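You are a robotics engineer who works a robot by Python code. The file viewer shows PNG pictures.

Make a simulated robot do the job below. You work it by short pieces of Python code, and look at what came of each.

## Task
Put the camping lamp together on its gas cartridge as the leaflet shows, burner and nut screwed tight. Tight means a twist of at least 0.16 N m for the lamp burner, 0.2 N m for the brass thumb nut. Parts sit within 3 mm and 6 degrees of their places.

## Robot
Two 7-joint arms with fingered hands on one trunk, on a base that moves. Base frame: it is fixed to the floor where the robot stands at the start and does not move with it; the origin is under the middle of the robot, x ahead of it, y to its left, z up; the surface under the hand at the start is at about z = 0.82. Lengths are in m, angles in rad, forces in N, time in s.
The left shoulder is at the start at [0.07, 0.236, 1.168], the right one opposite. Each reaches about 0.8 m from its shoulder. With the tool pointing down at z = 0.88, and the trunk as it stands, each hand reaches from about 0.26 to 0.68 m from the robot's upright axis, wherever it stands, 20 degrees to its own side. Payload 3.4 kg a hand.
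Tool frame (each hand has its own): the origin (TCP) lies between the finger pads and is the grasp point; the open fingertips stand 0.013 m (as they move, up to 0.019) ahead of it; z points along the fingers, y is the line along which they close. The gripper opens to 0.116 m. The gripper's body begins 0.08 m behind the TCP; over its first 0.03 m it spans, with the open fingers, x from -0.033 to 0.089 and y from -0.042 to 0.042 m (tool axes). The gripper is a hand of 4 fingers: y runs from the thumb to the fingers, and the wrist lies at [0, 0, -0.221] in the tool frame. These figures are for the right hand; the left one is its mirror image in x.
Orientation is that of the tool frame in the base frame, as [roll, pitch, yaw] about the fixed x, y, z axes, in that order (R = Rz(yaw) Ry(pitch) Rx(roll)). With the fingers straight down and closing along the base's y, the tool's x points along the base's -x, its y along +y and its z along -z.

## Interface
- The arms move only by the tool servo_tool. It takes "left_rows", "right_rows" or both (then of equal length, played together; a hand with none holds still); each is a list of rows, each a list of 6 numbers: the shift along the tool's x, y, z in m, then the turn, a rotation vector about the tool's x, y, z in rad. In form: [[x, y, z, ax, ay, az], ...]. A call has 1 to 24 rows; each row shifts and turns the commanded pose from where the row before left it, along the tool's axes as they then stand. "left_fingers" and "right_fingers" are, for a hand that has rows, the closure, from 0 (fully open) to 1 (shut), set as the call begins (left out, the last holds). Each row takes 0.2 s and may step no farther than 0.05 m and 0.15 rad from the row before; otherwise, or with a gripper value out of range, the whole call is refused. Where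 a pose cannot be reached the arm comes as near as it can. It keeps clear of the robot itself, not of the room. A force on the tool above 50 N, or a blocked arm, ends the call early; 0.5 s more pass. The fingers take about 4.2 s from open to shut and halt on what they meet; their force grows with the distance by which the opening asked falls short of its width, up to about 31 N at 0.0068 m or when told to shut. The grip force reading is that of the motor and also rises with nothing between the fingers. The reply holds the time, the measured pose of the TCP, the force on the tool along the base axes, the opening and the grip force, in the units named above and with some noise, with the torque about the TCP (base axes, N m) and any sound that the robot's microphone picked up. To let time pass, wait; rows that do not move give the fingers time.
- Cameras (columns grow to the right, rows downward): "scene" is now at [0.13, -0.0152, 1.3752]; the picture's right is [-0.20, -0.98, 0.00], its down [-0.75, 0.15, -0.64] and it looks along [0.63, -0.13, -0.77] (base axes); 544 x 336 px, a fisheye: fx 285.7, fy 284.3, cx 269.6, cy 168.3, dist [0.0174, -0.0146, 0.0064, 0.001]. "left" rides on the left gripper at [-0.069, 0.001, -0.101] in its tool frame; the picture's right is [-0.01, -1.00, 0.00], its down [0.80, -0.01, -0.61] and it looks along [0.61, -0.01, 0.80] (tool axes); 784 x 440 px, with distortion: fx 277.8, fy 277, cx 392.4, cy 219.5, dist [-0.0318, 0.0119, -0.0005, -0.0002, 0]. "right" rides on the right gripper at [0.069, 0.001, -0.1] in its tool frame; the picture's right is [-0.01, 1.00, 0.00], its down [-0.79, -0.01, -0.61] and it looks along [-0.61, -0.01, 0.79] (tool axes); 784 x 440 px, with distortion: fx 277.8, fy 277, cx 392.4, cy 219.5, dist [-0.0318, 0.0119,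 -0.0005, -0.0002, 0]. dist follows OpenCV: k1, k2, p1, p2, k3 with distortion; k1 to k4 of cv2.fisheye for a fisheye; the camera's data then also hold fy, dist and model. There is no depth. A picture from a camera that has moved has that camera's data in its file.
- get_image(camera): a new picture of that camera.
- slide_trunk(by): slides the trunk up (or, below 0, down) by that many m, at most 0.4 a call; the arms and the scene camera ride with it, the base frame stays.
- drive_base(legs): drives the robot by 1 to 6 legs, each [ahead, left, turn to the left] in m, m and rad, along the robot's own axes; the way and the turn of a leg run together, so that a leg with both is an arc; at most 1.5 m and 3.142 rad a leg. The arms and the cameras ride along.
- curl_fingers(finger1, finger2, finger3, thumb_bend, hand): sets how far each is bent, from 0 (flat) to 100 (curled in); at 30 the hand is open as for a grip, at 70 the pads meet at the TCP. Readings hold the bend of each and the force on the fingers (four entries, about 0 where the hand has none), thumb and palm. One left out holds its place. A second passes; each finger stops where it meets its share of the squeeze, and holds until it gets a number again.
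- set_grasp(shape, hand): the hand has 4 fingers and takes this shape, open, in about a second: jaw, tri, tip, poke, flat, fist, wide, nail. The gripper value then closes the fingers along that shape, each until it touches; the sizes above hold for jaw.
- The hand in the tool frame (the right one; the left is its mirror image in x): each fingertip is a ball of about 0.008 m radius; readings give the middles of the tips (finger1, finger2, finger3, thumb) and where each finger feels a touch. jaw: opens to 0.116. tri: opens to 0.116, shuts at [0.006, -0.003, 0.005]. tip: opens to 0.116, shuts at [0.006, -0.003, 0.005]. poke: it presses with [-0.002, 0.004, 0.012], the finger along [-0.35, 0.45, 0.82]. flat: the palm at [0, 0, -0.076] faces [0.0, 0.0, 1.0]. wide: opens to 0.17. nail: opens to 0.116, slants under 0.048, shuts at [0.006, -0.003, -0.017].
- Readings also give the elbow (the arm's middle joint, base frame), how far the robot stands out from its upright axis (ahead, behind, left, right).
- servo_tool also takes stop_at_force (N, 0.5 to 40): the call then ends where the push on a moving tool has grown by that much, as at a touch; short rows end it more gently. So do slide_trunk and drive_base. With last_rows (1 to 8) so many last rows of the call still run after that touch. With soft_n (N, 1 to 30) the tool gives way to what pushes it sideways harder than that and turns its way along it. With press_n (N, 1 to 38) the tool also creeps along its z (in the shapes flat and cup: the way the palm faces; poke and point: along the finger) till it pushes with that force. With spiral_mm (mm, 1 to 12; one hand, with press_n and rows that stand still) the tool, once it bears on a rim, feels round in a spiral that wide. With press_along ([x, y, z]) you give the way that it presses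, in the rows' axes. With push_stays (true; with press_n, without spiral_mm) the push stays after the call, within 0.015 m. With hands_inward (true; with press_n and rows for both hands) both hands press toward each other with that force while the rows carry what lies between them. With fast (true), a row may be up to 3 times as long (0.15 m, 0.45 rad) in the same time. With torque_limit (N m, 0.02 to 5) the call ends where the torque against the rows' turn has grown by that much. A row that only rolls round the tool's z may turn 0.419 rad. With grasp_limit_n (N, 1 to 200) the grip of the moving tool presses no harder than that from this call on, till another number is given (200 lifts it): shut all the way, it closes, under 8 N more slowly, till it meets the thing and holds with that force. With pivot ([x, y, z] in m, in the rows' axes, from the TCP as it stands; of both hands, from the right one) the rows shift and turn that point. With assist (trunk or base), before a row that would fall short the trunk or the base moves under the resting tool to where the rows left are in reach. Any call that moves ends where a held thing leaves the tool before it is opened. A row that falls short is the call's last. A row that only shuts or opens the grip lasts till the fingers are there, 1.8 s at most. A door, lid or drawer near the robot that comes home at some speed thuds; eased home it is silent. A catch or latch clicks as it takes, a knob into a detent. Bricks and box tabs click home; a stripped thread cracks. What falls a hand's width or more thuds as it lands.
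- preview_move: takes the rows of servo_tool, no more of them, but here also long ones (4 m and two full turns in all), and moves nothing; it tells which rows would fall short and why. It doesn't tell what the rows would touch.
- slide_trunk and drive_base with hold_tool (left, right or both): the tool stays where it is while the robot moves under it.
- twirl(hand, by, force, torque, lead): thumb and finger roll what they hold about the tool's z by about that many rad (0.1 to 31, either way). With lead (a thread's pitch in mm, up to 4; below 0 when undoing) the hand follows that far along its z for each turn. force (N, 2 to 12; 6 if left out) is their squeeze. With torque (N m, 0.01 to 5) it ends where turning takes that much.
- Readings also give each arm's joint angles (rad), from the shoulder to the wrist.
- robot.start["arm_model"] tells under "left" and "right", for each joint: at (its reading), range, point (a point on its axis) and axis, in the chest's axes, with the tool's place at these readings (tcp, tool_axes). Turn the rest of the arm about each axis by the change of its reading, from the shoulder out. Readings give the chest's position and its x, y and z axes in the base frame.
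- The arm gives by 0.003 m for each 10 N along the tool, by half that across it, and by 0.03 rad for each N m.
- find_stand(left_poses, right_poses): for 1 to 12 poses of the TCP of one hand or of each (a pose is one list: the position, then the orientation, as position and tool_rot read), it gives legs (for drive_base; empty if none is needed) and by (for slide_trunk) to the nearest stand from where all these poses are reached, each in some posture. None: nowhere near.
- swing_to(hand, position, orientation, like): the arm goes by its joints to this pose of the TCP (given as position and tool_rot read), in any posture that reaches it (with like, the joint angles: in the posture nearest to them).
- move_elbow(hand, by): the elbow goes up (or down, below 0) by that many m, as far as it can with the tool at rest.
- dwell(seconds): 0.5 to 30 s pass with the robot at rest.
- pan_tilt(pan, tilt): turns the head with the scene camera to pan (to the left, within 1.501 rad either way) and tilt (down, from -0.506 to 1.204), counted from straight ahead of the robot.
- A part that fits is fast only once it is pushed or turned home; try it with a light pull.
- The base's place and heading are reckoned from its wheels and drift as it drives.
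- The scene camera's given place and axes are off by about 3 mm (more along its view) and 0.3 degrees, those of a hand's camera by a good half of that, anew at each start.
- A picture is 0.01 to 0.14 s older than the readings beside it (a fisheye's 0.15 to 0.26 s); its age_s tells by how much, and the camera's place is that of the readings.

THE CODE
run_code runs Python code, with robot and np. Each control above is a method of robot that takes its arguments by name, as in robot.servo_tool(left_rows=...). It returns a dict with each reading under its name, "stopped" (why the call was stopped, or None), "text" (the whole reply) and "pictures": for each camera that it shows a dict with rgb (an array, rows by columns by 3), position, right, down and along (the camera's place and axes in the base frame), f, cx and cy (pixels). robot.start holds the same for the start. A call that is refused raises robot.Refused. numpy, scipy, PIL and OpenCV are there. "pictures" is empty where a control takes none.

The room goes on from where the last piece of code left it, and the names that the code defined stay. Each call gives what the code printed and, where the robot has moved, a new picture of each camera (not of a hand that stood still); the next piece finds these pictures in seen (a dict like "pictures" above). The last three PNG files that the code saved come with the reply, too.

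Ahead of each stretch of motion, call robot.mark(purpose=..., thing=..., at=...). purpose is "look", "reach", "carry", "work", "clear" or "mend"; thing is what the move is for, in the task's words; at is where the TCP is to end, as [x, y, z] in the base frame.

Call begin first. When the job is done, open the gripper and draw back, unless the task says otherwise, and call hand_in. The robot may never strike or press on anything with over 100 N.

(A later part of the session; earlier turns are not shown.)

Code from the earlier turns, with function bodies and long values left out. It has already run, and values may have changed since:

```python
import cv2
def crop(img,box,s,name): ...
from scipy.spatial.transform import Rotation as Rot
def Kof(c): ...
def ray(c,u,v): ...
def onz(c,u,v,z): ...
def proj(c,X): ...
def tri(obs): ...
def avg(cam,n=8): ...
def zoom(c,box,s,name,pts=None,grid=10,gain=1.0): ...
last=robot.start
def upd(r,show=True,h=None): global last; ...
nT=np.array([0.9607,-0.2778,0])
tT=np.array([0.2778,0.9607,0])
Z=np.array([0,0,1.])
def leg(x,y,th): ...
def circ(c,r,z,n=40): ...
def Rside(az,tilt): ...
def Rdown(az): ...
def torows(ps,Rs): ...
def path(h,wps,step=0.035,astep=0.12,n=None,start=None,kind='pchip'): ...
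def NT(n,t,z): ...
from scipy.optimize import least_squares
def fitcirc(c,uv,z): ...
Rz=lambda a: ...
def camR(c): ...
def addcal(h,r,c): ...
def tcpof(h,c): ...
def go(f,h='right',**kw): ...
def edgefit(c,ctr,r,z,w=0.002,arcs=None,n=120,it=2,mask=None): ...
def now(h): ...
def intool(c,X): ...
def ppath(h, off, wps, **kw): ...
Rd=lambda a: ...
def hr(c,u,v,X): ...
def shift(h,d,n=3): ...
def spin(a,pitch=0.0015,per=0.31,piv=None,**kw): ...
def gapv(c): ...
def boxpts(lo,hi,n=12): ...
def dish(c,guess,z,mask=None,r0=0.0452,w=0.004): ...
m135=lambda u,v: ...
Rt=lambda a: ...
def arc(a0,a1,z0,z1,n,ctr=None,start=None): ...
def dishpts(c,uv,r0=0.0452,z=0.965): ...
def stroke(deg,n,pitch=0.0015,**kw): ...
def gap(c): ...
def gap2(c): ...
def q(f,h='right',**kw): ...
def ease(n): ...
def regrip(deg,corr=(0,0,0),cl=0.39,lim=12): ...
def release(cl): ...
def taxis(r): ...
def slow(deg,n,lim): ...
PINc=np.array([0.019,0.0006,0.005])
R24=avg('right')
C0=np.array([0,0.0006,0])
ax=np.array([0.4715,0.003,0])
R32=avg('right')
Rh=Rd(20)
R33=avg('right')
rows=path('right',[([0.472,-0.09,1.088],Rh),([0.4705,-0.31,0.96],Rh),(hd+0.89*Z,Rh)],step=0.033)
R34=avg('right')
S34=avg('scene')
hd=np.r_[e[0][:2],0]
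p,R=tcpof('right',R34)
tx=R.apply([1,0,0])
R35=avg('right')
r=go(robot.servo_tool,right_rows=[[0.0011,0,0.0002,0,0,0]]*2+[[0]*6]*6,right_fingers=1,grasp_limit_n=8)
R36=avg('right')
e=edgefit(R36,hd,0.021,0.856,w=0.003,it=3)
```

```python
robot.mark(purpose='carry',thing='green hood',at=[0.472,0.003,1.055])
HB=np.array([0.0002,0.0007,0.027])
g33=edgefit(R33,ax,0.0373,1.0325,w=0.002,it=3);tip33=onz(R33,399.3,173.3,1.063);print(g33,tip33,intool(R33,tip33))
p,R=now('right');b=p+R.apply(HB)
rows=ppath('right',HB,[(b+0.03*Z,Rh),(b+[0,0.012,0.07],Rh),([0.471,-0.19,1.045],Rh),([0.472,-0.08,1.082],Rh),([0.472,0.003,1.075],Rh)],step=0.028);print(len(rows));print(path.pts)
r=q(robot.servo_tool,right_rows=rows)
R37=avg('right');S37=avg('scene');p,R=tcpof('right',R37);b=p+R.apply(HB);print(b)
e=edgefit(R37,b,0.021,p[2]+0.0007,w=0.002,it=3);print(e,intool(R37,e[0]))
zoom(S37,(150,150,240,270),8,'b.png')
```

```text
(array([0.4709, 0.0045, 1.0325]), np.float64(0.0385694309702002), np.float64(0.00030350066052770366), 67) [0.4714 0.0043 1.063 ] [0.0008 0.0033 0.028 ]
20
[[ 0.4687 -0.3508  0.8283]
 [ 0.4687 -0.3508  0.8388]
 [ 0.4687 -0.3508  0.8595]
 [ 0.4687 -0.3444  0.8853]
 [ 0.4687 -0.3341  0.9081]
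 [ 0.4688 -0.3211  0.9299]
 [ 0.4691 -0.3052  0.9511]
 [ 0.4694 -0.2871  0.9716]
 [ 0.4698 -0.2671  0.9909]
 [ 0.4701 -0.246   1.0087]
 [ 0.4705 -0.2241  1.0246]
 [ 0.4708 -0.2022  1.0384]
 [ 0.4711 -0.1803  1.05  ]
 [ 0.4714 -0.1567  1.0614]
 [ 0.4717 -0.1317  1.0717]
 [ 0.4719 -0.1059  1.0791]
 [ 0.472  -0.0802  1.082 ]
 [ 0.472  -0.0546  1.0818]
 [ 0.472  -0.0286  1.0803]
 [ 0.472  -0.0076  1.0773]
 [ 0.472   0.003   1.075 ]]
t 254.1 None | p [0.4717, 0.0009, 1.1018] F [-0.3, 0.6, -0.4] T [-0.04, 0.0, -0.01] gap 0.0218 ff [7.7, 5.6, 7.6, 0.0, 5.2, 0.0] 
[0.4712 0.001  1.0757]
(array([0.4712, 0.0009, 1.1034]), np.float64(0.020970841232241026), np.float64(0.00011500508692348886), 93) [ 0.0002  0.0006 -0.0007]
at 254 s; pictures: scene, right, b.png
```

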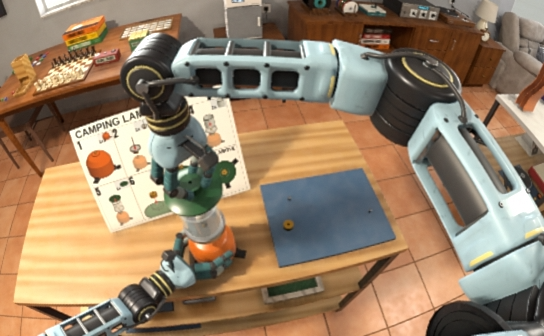

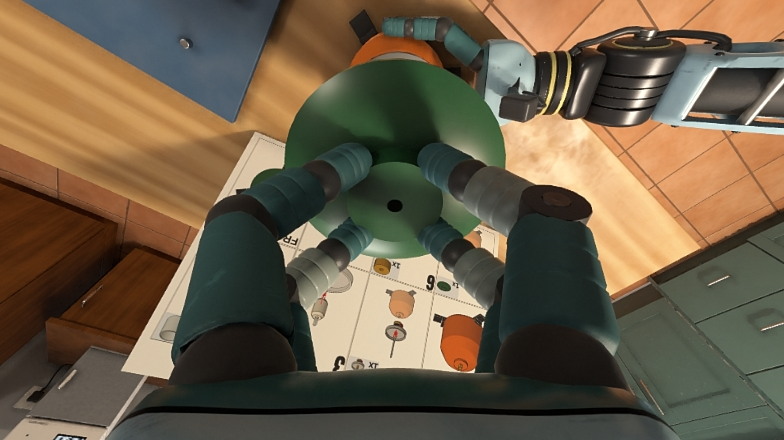

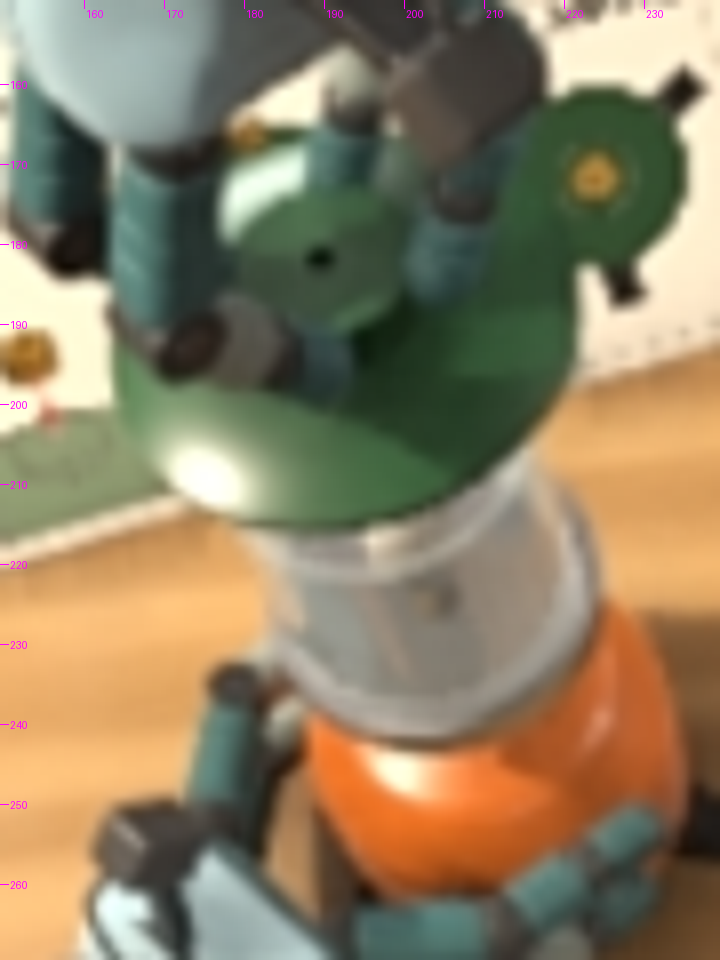

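```python
LBL=np.array([0.6424,0.262,0.826]);LBR=np.array([0.600,-0.155,0.826]);LTL=np.array([0.7716,0.2453,1.0996])
def depthpt(c,u,v):
    o,d=ray(c,u,v)
    if 370<u<480 and 5<v<70: return onz(c,u,v,0.885)
    s=np.linalg.solve(np.stack([LBR-LBL,LTL-LBL,-d],1),o-LBL)
    if -0.02<s[0]<1.02 and 0<s[1]<1.02 and s[2]>0: return o+s[2]*d
    if d[2]>-0.2: return o+3*d
    X=onz(c,u,v,0.826)
    if 0.34<X@nT<0.86 and -0.35<X@tT<0.78: return X
    return onz(c,u,v,0.0)
def register(ref,cur,extra=None):
    g0=cv2.cvtColor(ref['rgb'],cv2.COLOR_RGB2GRAY);g1=cv2.cvtColor(cur['rgb'],cv2.COLOR_RGB2GRAY)
    m=np.full(g0.shape,255,np.uint8);m[360:]=0;m[52:275,270:520]=0;m[130:,130:310]=0;m[130:,480:670]=0;m[0:150,470:]=0;m[:8]=0
    f=cv2.goodFeaturesToTrack(g0,400,0.01,6,mask=m)[:,0];X=np.array([depthpt(ref,*uv) for uv in f])
    ini=proj(cur,X).astype(np.float32)
    f1,st,err=cv2.calcOpticalFlowPyrLK(g0,g1,f,ini.copy(),winSize=(13,13),maxLevel=1,flags=cv2.OPTFLOW_USE_INITIAL_FLOW)
    ok=(st[:,0]==1)&(np.linalg.norm(f1-ini,axis=1)<8)&(err[:,0]<14)
    def mk(s):
        c=dict(cur);Q=Rot.from_rotvec(s[3:]*1e-3);c['position']=cur['position']+s[:3]*1e-3
        for k in('right','down','along'): c[k]=Q.apply(cur[k])
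        return c
    fun=lambda s:np.r_[(proj(mk(s),X[ok])-f1[ok]).ravel(),s*0.05]
    s=least_squares(fun,np.zeros(6),loss='soft_l1',f_scale=0.3).x;s=least_squares(fun,s,loss='cauchy',f_scale=0.3).x
    res=(proj(mk(s),X)-f1);near=ok&(abs(X[:,2]-0.885)<1e-4)
    print('reg',ok.sum(),'corr mm/mrad',s.round(1),'med',np.median(np.linalg.norm(res[ok],axis=1)).round(2),'lamp feats',near.sum(),np.median(res[near],0) if near.any() else None)
    return mk(s)
C37=register(R33,R37);print('tip in tool',intool(C37,tip33),'hole',HB)
C24=register(R33,R24);print('tip by R24',onz(C24,398.5,120.5,1.063),tri([(C24,398.5,120.5),(R33,399.3,173.3)]))
C32=register(R33,R32);print('tip by R32',tri([(C32,394,285),(R33,399.3,173.3)]))
print('scene',onz(S37,189.5,181.7,1.103)-onz(S34,192.8,196,1.063))
```

```text
reg 102 corr mm/mrad [-0.8  0.5 -1.4  0.4 -0.6 -1.1] med 0.28 lamp feats 14 [0.1119 0.1179]
tip in tool [-0.0016  0.003   0.0383] hole [0.0002 0.0007 0.027 ]
reg 71 corr mm/mrad [-0.8  1.6 -2.5  1.1 -1.5 -0.4] med 0.39 lamp feats 9 [0.0721 0.0786]
tip by R24 [0.4707 0.0041 1.063 ] (array([0.4697, 0.0036, 1.0665]), [np.float64(7.403356940204365e-05), np.float64(7.403356940193493e-05)])
reg 69 corr mm/mrad [-1.4 -0.5  1.5  0.5 -4.   0.5] med 1.09 lamp feats 14 [-0.0581 -0.0042]
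tip by R32 (array([0.4711, 0.0042, 1.0636]), [np.float64(2.7098502044581143e-05), np.float64(2.709850204457064e-05)])
scene [ 0.0012 -0.0025  0.04  ]
at 254 s; pictures: none, as the robot has not moved
```

```python
rows=[[-0.001/3,0.0024/3,0.002,0,0,0]]*3+[[0,0,0.0025,0,0,0]]*16+[[0,0,0.0015,0,0,0]]*5
r=q(robot.servo_tool,right_rows=rows,stop_at_force=2.5)
R38=avg('right');S38=avg('scene');p,R=tcpof('right',R38);b=p+R.apply(HB);print(b)
e=edgefit(R38,b,0.021,p[2]+0.0007,w=0.002,it=3);print(e,intool(R38,e[0]))
zoom(R38,(280,40,510,280),5,'a.png');zoom(S38,(150,150,240,270),8,'b.png')
```

```text
t 256.9 stopped in row 11 (right hand): the force on the tool changed by as much as was asked; the commanded pose now lies on the row's line, as far along as the tool got | p [0.4713, 0.0039, 1.0805] F [-0.6, 1.0, 0.3] T [0.03, -0.02, 0.0] gap 0.0208 ff [7.6, 6.1, 8.1, 0.1, 6.6, 0.0] 
[0.4711 0.0043 1.055 ]
(array([0.4711, 0.0044, 1.0827]), np.float64(0.02083363018387711), np.float64(0.00012921513282831108), 94) [ 0.0002  0.0009 -0.0007]
at 257 s; pictures: scene, right, a.png, b.png
```

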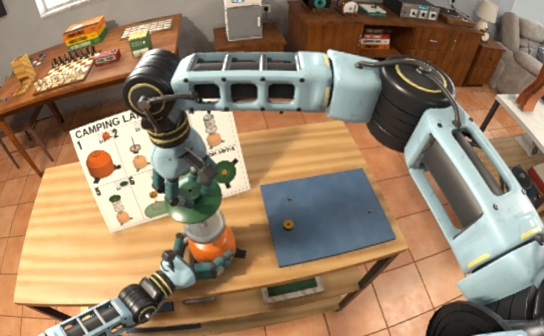

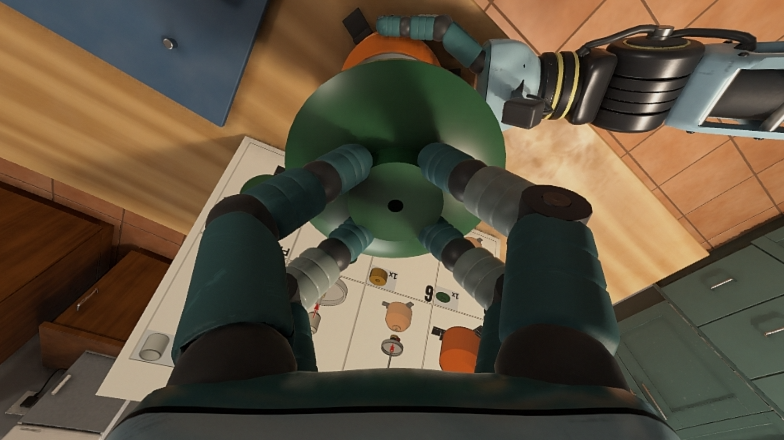

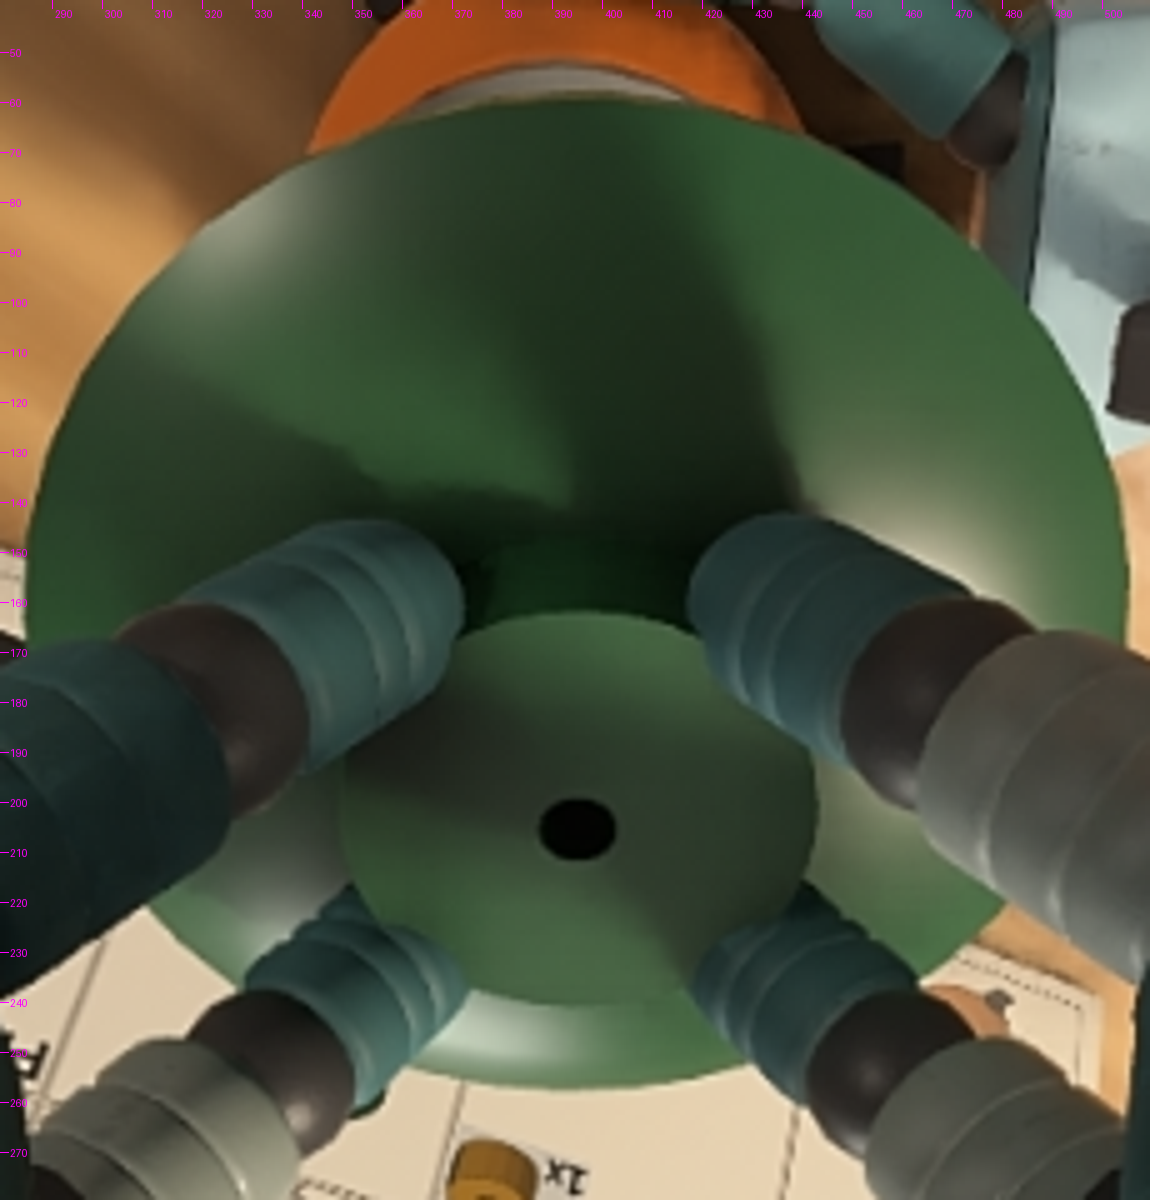

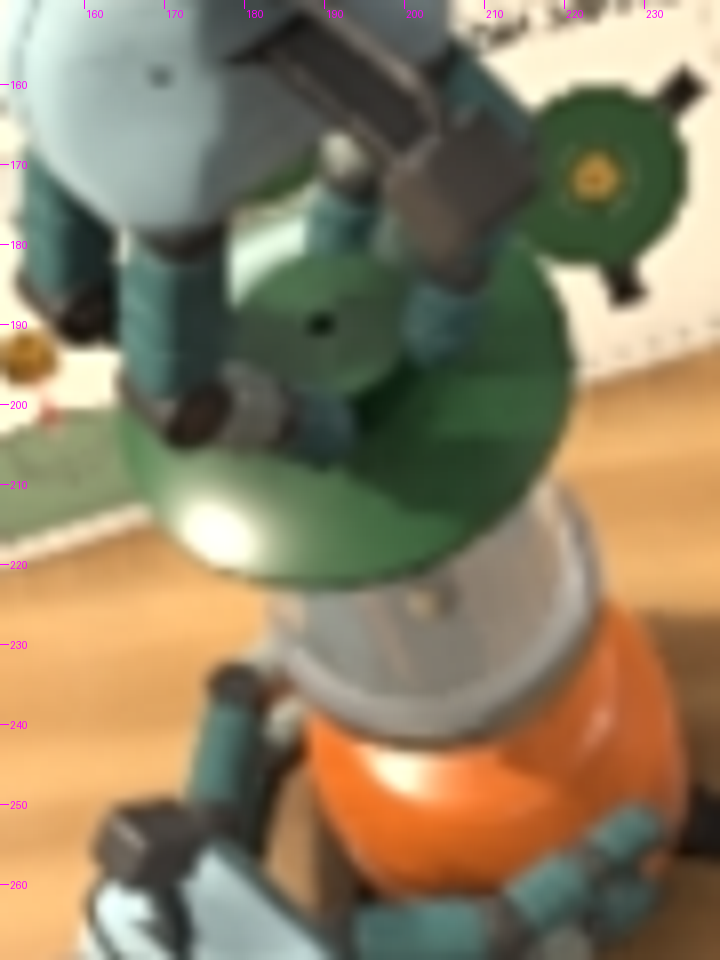

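```python
tipW=np.array([0.4711,0.0042,1.0636])
C38=register(R33,R38);print('tip in tool',intool(C38,tipW),'hole',intool(R38,e[0]))
print('scene',onz(S38,189.5,189.9,1.082)-onz(S34,192.8,196,1.0636))
print(last['left_contact_force'],last['left_wrist_torque'],last['left_position'])
```

```text
reg 108 corr mm/mrad [ 0.1  2.5 -0.4 -2.2  0.4  0.9] med 0.21 lamp feats 14 [ 0.0807 -0.0433]
tip in tool [ 0.001  -0.0014  0.0179] hole [ 0.0002  0.0009 -0.0007]
scene [0.0014 0.0024 0.0184]
[0.2, -0.4, -1.0] [0.05, 0.12, -0.02] [0.4694, 0.0091, 0.8623]
at 257 s; pictures: none, as the robot has not moved
```

```python
r=q(robot.servo_tool,right_rows=[[0.0004,-0.001,-0.0003,0,0,0]]*2+[[0]*6])
R39=avg('right');C39=register(R33,R39);print('tip in tool',intool(C39,tipW))
```

```text
t 258.1 None | p [0.4716, 0.0029, 1.0813] F [-0.8, 0.6, -1.6] T [-0.03, -0.01, -0.01] gap 0.0214 ff [8.1, 6.2, 8.1, 0.1, 6.3, 0.1] 
reg 109 corr mm/mrad [ 1.   1.5 -0.3 -1.   2.4 -1.2] med 0.21 lamp feats 14 [-0.0455 -0.0627]
tip in tool [0.0005 0.0006 0.018 ]
at 258 s; pictures: scene
```

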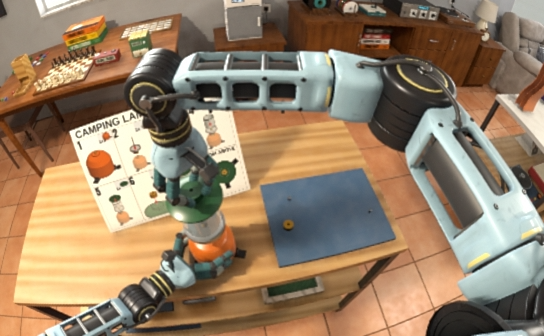

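```python
r=q(robot.servo_tool,right_rows=[[0,0,0.0016,0,0,0]]*24,stop_at_force=3.5)
R40=avg('right');S40=avg('scene');p,R=tcpof('right',R40);b=p+R.apply(HB);print(b)
e=edgefit(R40,b,0.021,p[2]+0.0007,w=0.002,it=3);print(e,intool(R40,e[0]))
print(last['left_contact_force'],last['left_wrist_torque'],last['left_position'],last['left_tool_rot'])
zoom(R40,(280,40,510,280),5,'a.png');zoom(S40,(150,150,240,270),8,'b.png')
```

```text
t 263.0 stopped in row 22 (right hand): the force on the tool changed by as much as was asked; the commanded pose now lies on the row's line, as far along as the tool got | p [0.4717, 0.0033, 1.0522] F [0.1, -0.3, 0.6] T [0.01, 0.0, 0.0] gap 0.0216 ff [7.8, 6.5, 9.3, 0.0, 7.2, 0.0] 
[0.4705 0.0024 1.0258]
(array([0.4707, 0.0025, 1.0535]), np.float64(0.020929724755077428), np.float64(0.00010979356227843601), 92) [ 0.0001  0.0007 -0.0007]
[-0.3, -1.3, -0.9] [0.01, 0.12, -0.06] [0.4694, 0.0091, 0.8623] [-3.127, 1.366, 2.002]
at 263 s; pictures: scene, right, a.png, b.png
```

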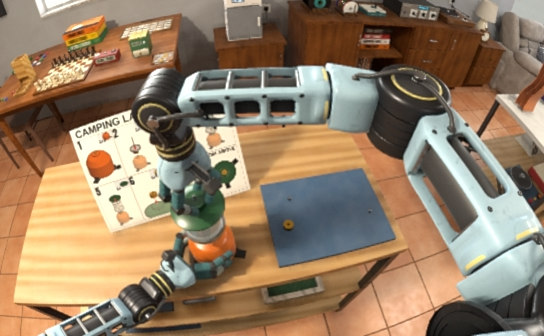

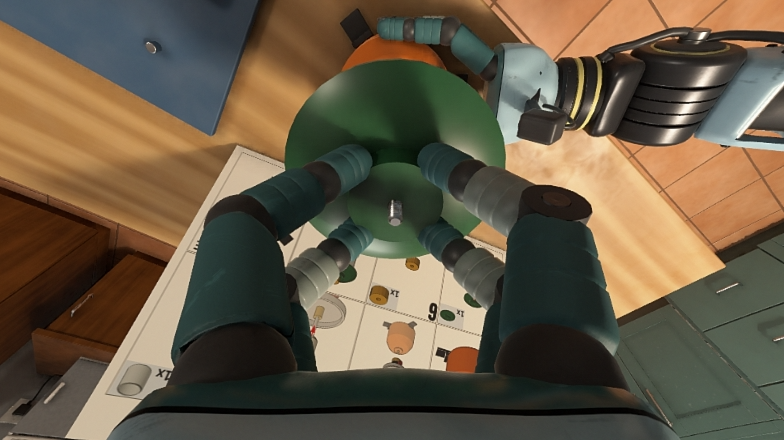

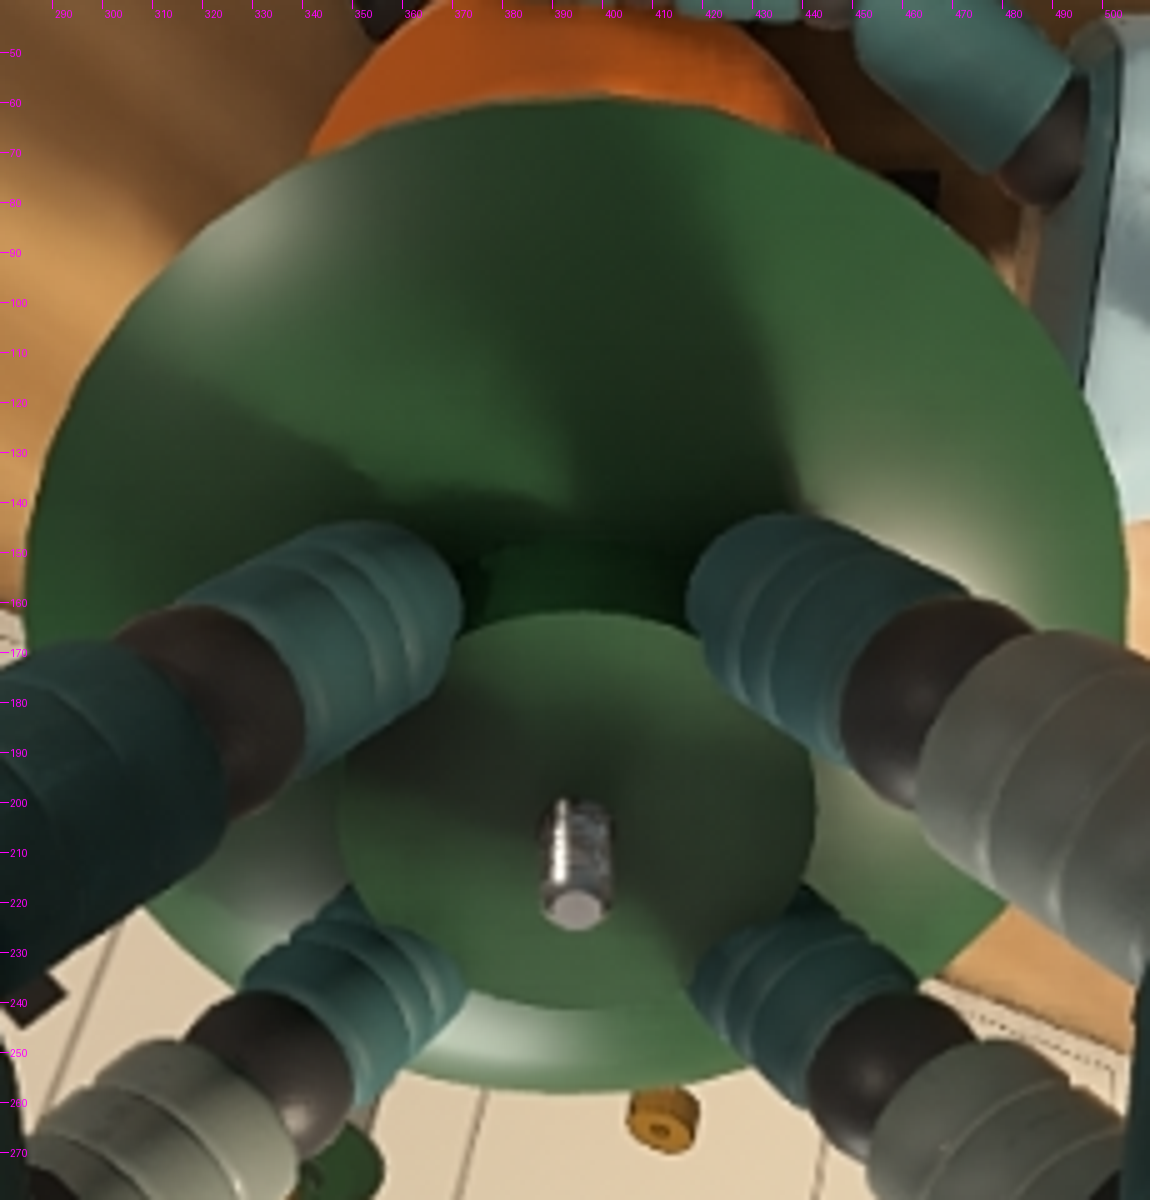

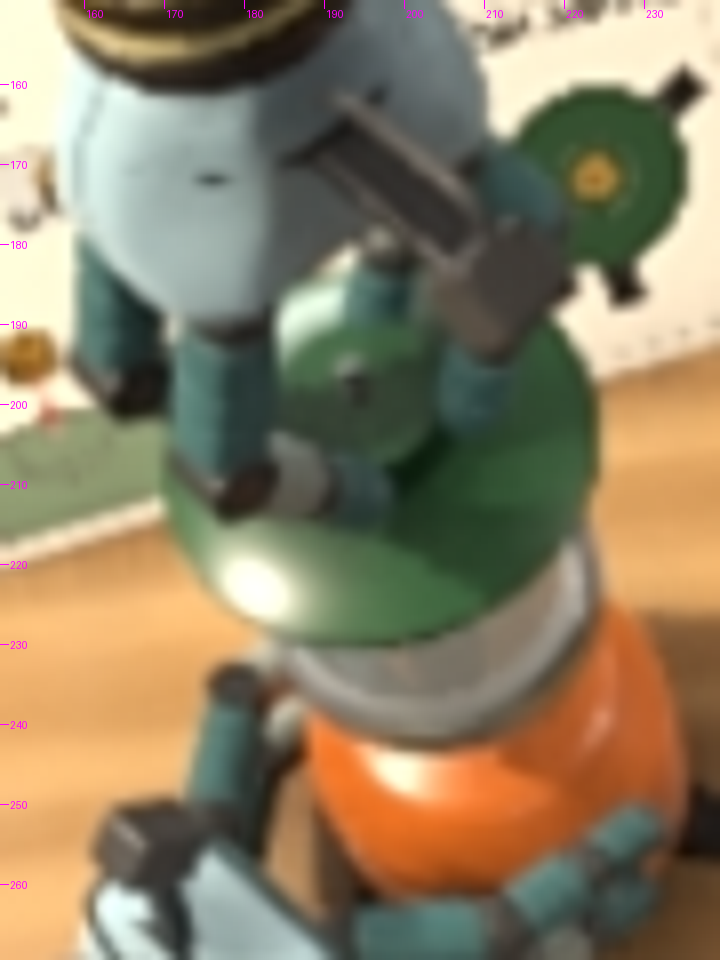

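```python
robot.mark(purpose='clear',thing='green hood',at=[0.471,0.003,1.095])
r=q(robot.set_grasp,shape='tip',hand='right');assert max(r['right_finger forces'])<0.5
R41=avg('right');p,R=tcpof('right',R41);e=edgefit(R41,b,0.021,p[2]+0.0007,w=0.002,it=3);print(e,intool(R41,e[0]))
nut=np.array([0.439,-0.189,0]);Rn=Rd(170)
robot.mark(purpose='reach',thing='brass thumb nut',at=[0.420,-0.186,0.843])
f0=p+R.apply(PINc)
rows=ppath('right',PINc,[(f0+0.035*Z,Rd(28)),([0.45,-0.08,1.085],Rd(75)),([0.441,-0.18,1.0],Rd(130)),(nut+0.872*Z,Rn)],step=0.03,astep=0.135);print(len(rows));print(path.pts)
t=robot.preview_move(right_rows=rows)['text'];print(t);assert t.startswith('every')
r=q(robot.servo_tool,right_rows=rows,right_fingers=0.68)
R42=avg('right');S42=avg('scene')
e=edgefit(R42,nut,0.0135,0.843,w=0.005,it=4);print(e,intool(R42,e[0]))
zoom(R42,(300,50,490,200),6,'a.png',proj(R42,np.vstack([circ(e[0],e[1],0.843),e[0]])));zoom(S42,(150,150,240,270),8,'b.png')
```

```text
t 263.9 None | p [0.4719, 0.0033, 1.0522] F [0.8, 0.0, -0.4] T [0.0, -0.01, -0.02] gap 0.1154 ff [0.0, 0.0, 0.0, 0.0, 0.1, 0.1] 
(array([0.4703, 0.0027, 1.0535]), np.float64(0.020941963300126386), np.float64(3.5459772826563e-05), 120) [ 0.0006  0.0011 -0.0007]
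22
[[ 0.4531 -0.0041  1.0478]
 [ 0.4531 -0.0041  1.0626]
 [ 0.4531 -0.0041  1.0828]
 [ 0.453  -0.0074  1.0836]
 [ 0.4527 -0.0163  1.0841]
 [ 0.4522 -0.0292  1.0845]
 [ 0.4516 -0.0444  1.0848]
 [ 0.451  -0.0603  1.0849]
 [ 0.4503 -0.0751  1.085 ]
 [ 0.4495 -0.0886  1.084 ]
 [ 0.4484 -0.1041  1.0789]
 [ 0.447  -0.1209  1.07  ]
 [ 0.4455 -0.1378  1.0582]
 [ 0.444  -0.1534  1.0442]
 [ 0.4427 -0.1665  1.0287]
 [ 0.4416 -0.176   1.0127]
 [ 0.4409 -0.1806  0.9967]
 [ 0.4403 -0.1832  0.9784]
 [ 0.4399 -0.1855  0.9567]
 [ 0.4394 -0.1873  0.9323]
 [ 0.4391 -0.1885  0.9058]
 [ 0.439  -0.1889  0.8835]
 [ 0.439  -0.189   0.872 ]]
every row is in reach
right fingertips at the last pose, as now bent (base frame): [[0.429, -0.246, 0.868], [0.392, -0.24, 0.869], [0.413, -0.12, 0.868], [0.45, -0.124, 0.869]]
t 270.0 None | p [0.4213, -0.1831, 0.8775] F [0.9, 0.9, -0.1] T [-0.01, -0.01, 0.0] gap 0.0367 ff [0.0, 0.1, 0.1, 0.1, 0.0, 0.1] 
(array([ 0.4394, -0.1915,  0.843 ]), np.float64(0.012852646121953228), np.float64(7.379450131836645e-05), 120) [0.0194 0.0038 0.0326]
at 270 s; pictures: scene, right, a.png, b.png
```

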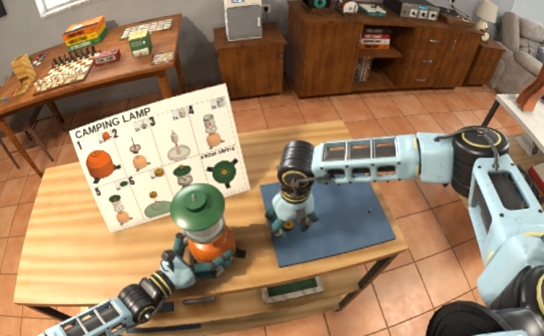

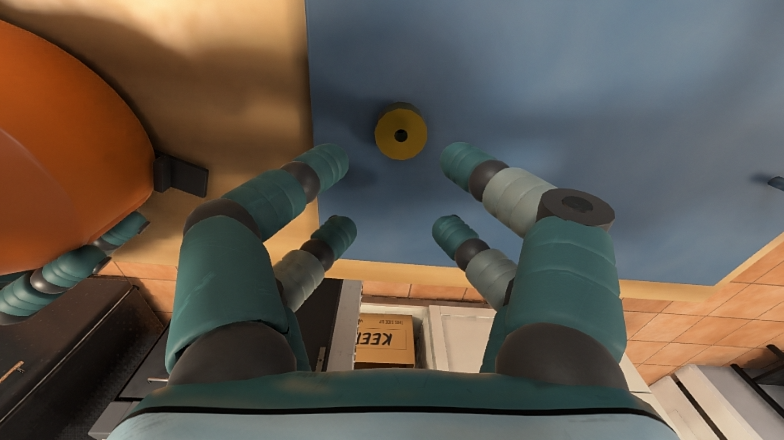

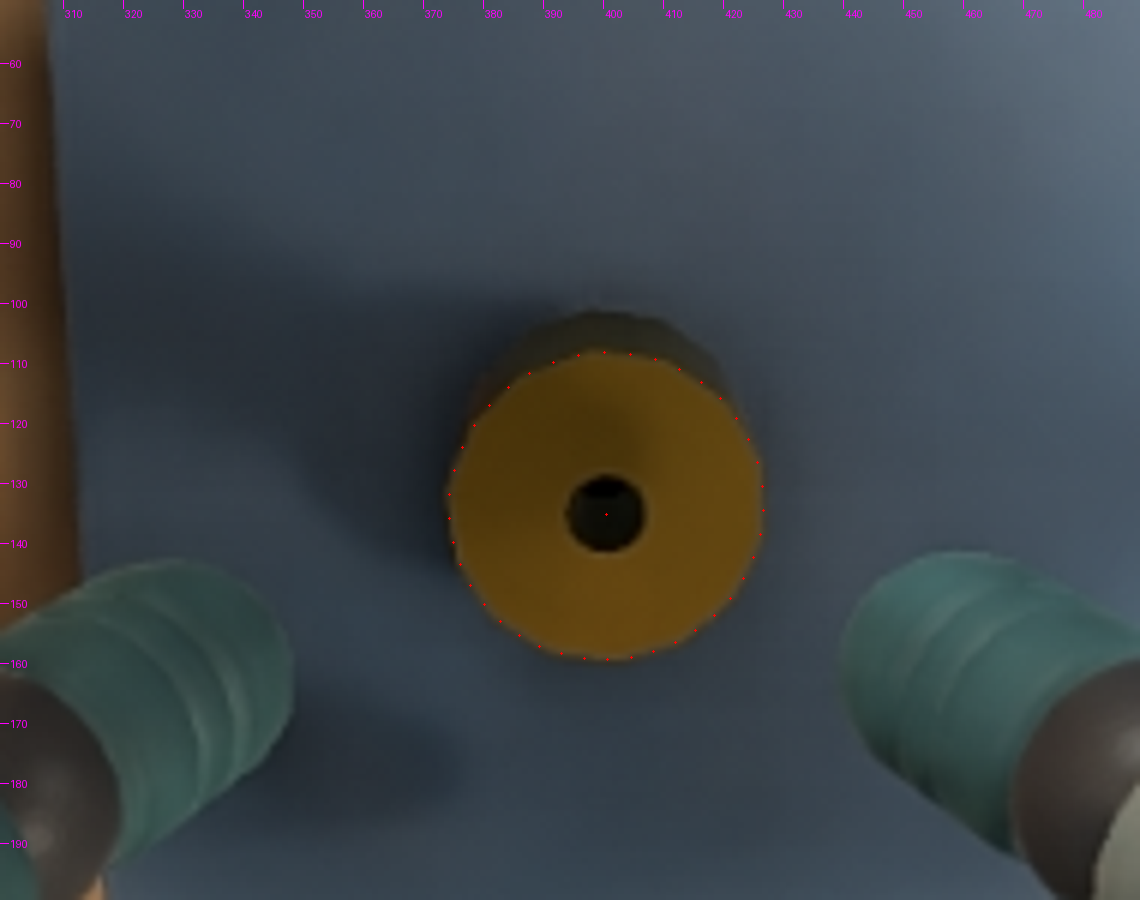

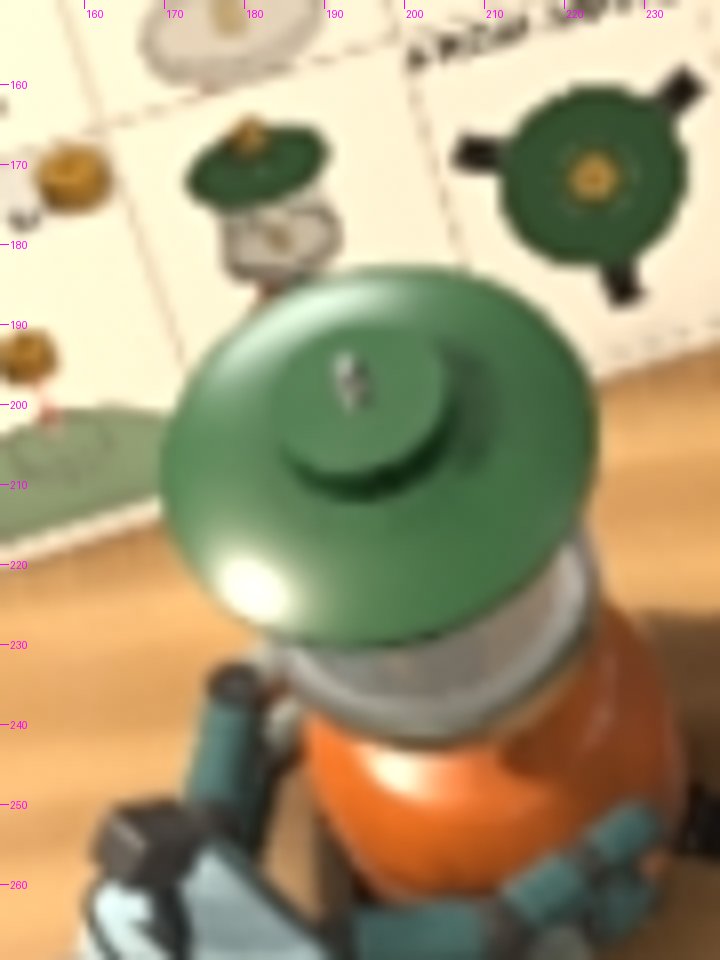

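```python
rows=[[0.0001,0.0026/3,0.006,0,0,0]]*3+[[0,0,0.004,0,0,0]]*2+[[0,0,0.0016,0,0,0]]*4
r=q(robot.servo_tool,right_rows=rows,stop_at_force=3)
R43=avg('right');p,R=tcpof('right',R43)
e=edgefit(R43,e[0],0.0129,0.843,w=0.004,it=4);print(e,intool(R43,e[0]))
zoom(R43,(300,80,490,230),6,'a.png',proj(R43,np.vstack([circ(e[0],e[1],0.843),e[0],p+R.apply(last['right_fingertips'])])))
zoom(avg('left'),(460,30,600,130),8,'b.png')
```

```text
t 272.6 None | p [0.4216, -0.187, 0.8437] F [0.6, -0.3, 2.7] T [0.01, 0.02, 0.0] gap 0.0367 ff [0.0, 0.8, 1.2, 0.0, 0.0, 0.1] 
(array([ 0.4391, -0.1927,  0.843 ]), np.float64(0.012973080037902079), np.float64(9.171495484698935e-05), 118) [0.0183 0.0003 0.0011]
at 273 s; pictures: scene, right, a.png, b.png
```

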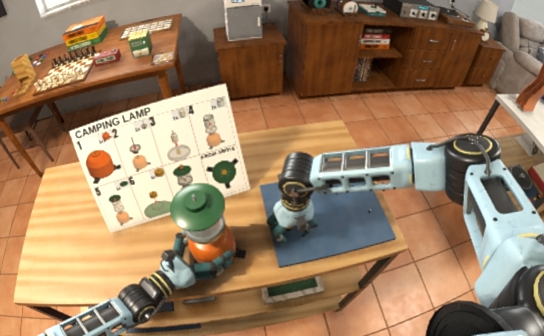

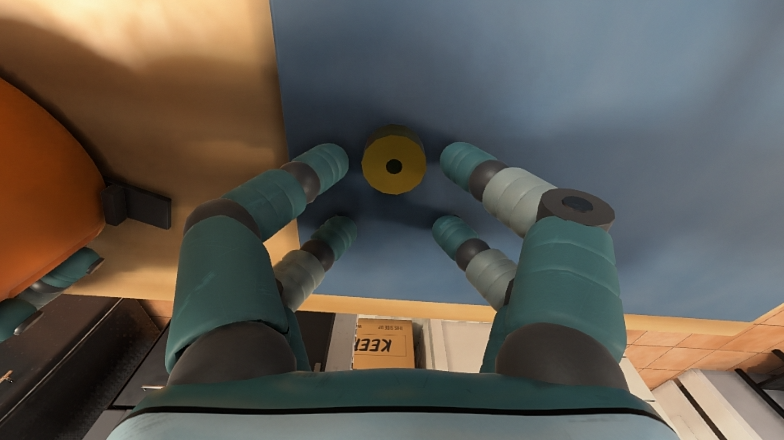

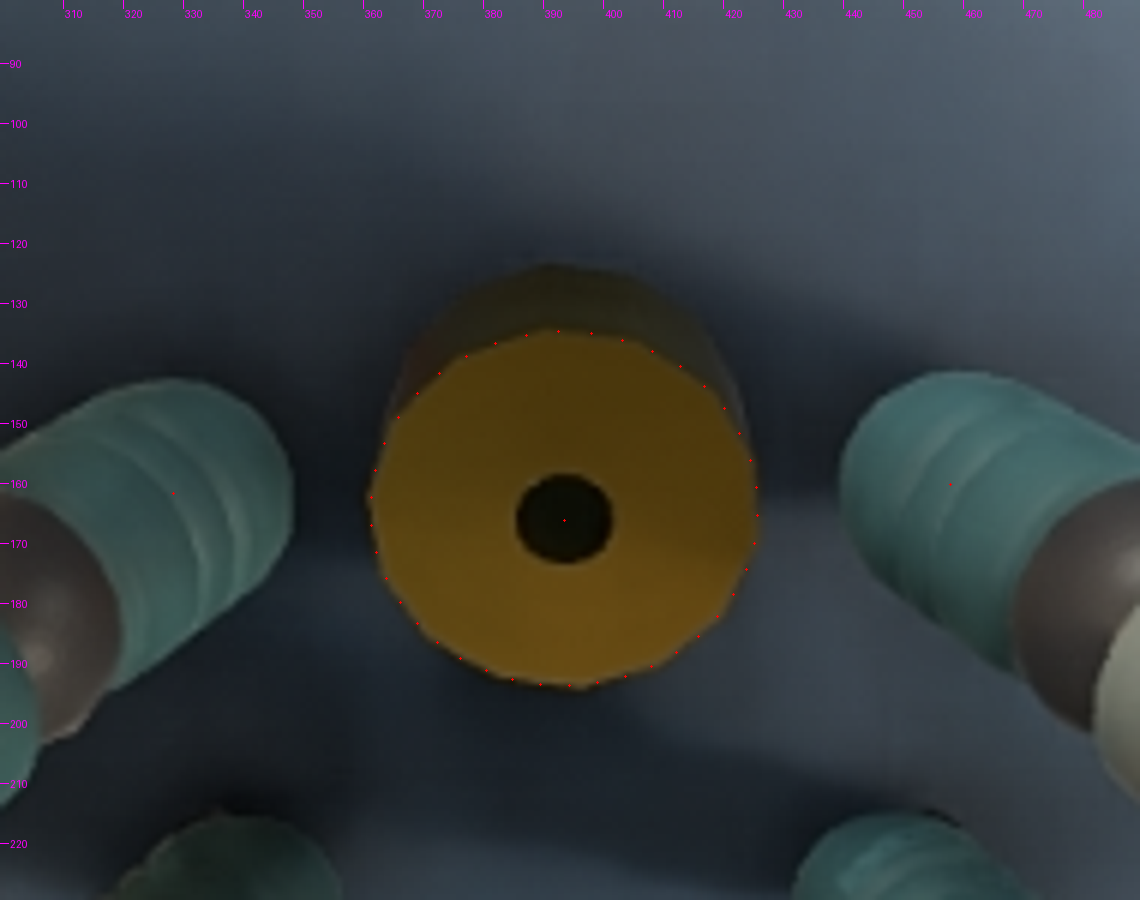

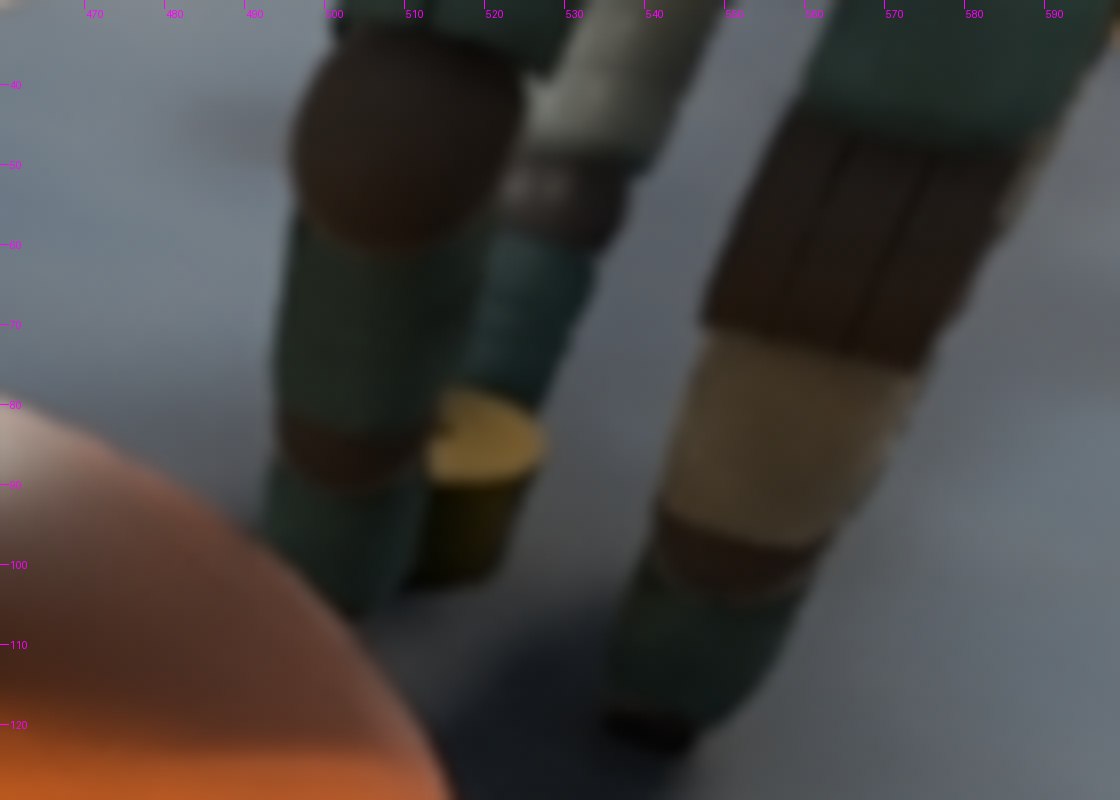

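```python
r=go(robot.servo_tool,right_rows=[[0,0,-0.0005,0,0,0]]+[[0]*6]*6,right_fingers=1,grasp_limit_n=12)
robot.mark(purpose='carry',thing='brass thumb nut',at=[0.484,-0.010,1.072])
r=go(robot.servo_tool,right_rows=[[0,0,-float(0.022*a),0,0,0] for a in ease(5)])
R44=avg('right');p,R=tcpof('right',R44)
def nutin(c):
    p,R=tcpof('right',c);g=p+R.apply([0.0185,0.0008,0.001])
    d=dish(c,g,g[2],r0=0.01297,w=0.003,mask=lambda u,v:abs(v-165)>14);return intool(c,d[0]),d[1:]
print(nutin(R43),nutin(R44))
zoom(R44,(300,80,490,230),6,'a.png')
zoom(avg('left'),(460,0,600,110),8,'b.png')
```

```text
t 276.3 stopped: None
  right_position [0.4214, -0.1861, 0.8437]; right_tool_rot [3.141, -0.005, -0.177]; right_contact_force [0.2, 0.4, 0.7]; right_mean force [-0.03, -0.07, 0.57]; right_wrist_torque [-0.02, 0.01, 0.0]; right_finger_gap 0.0151; right_grip_force 11.7; right_finger forces [11.1, 0.0, 0.1, 0.0, 10.6, 0.1]; right_fingertips [[0.0184, 0.0166, 0.0042], [-0.0181, 0.0048, 0.005], [-0.0188, -0.0049, 0.0047], [0.0187, -0.0179, 0.0038]]; right_touch [[0.0167, 0.012, 0.005], None, None, [0.0188, -0.0124, 0.0043]]; right_joint angles [1.26, 0.618, -1.84, 1.642, -1.888, 1.148, -0.559]; right joints allow a turn about the tool's z of [3.665, -2.443]
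t 277.9 stopped: None
  right_position [0.4214, -0.1864, 0.8646]; right_tool_rot [-3.141, -0.005, -0.177]; right_contact_force [0.0, 1.7, -0.7]; right_wrist_torque [0.02, -0.02, -0.02]; right_finger_gap 0.015; right_grip_force 12.2; right_finger forces [10.5, 0.1, 0.0, 0.0, 10.5, 0.0]; right_fingertips [[0.0194, 0.0176, 0.0039], [-0.0181, 0.0048, 0.005], [-0.0188, -0.0049, 0.0047], [0.0187, -0.0179, 0.0038]]; right_touch [[0.0176, 0.0128, 0.0039], None, None, [0.0186, -0.0126, 0.004]]; right_joint angles [1.297, 0.642, -1.822, 1.695, -1.868, 1.189, -0.55]; right joints allow a turn about the tool's z of [3.665, -2.443]
(array([0.0182, 0.0004, 0.0011]), (np.float64(7.176471344428042e-05), 79)) (array([0.0185, 0.0005, 0.0009]), (np.float64(7.403857842105954e-05), 80))
at 278 s; pictures: scene, right, a.png, b.png
```

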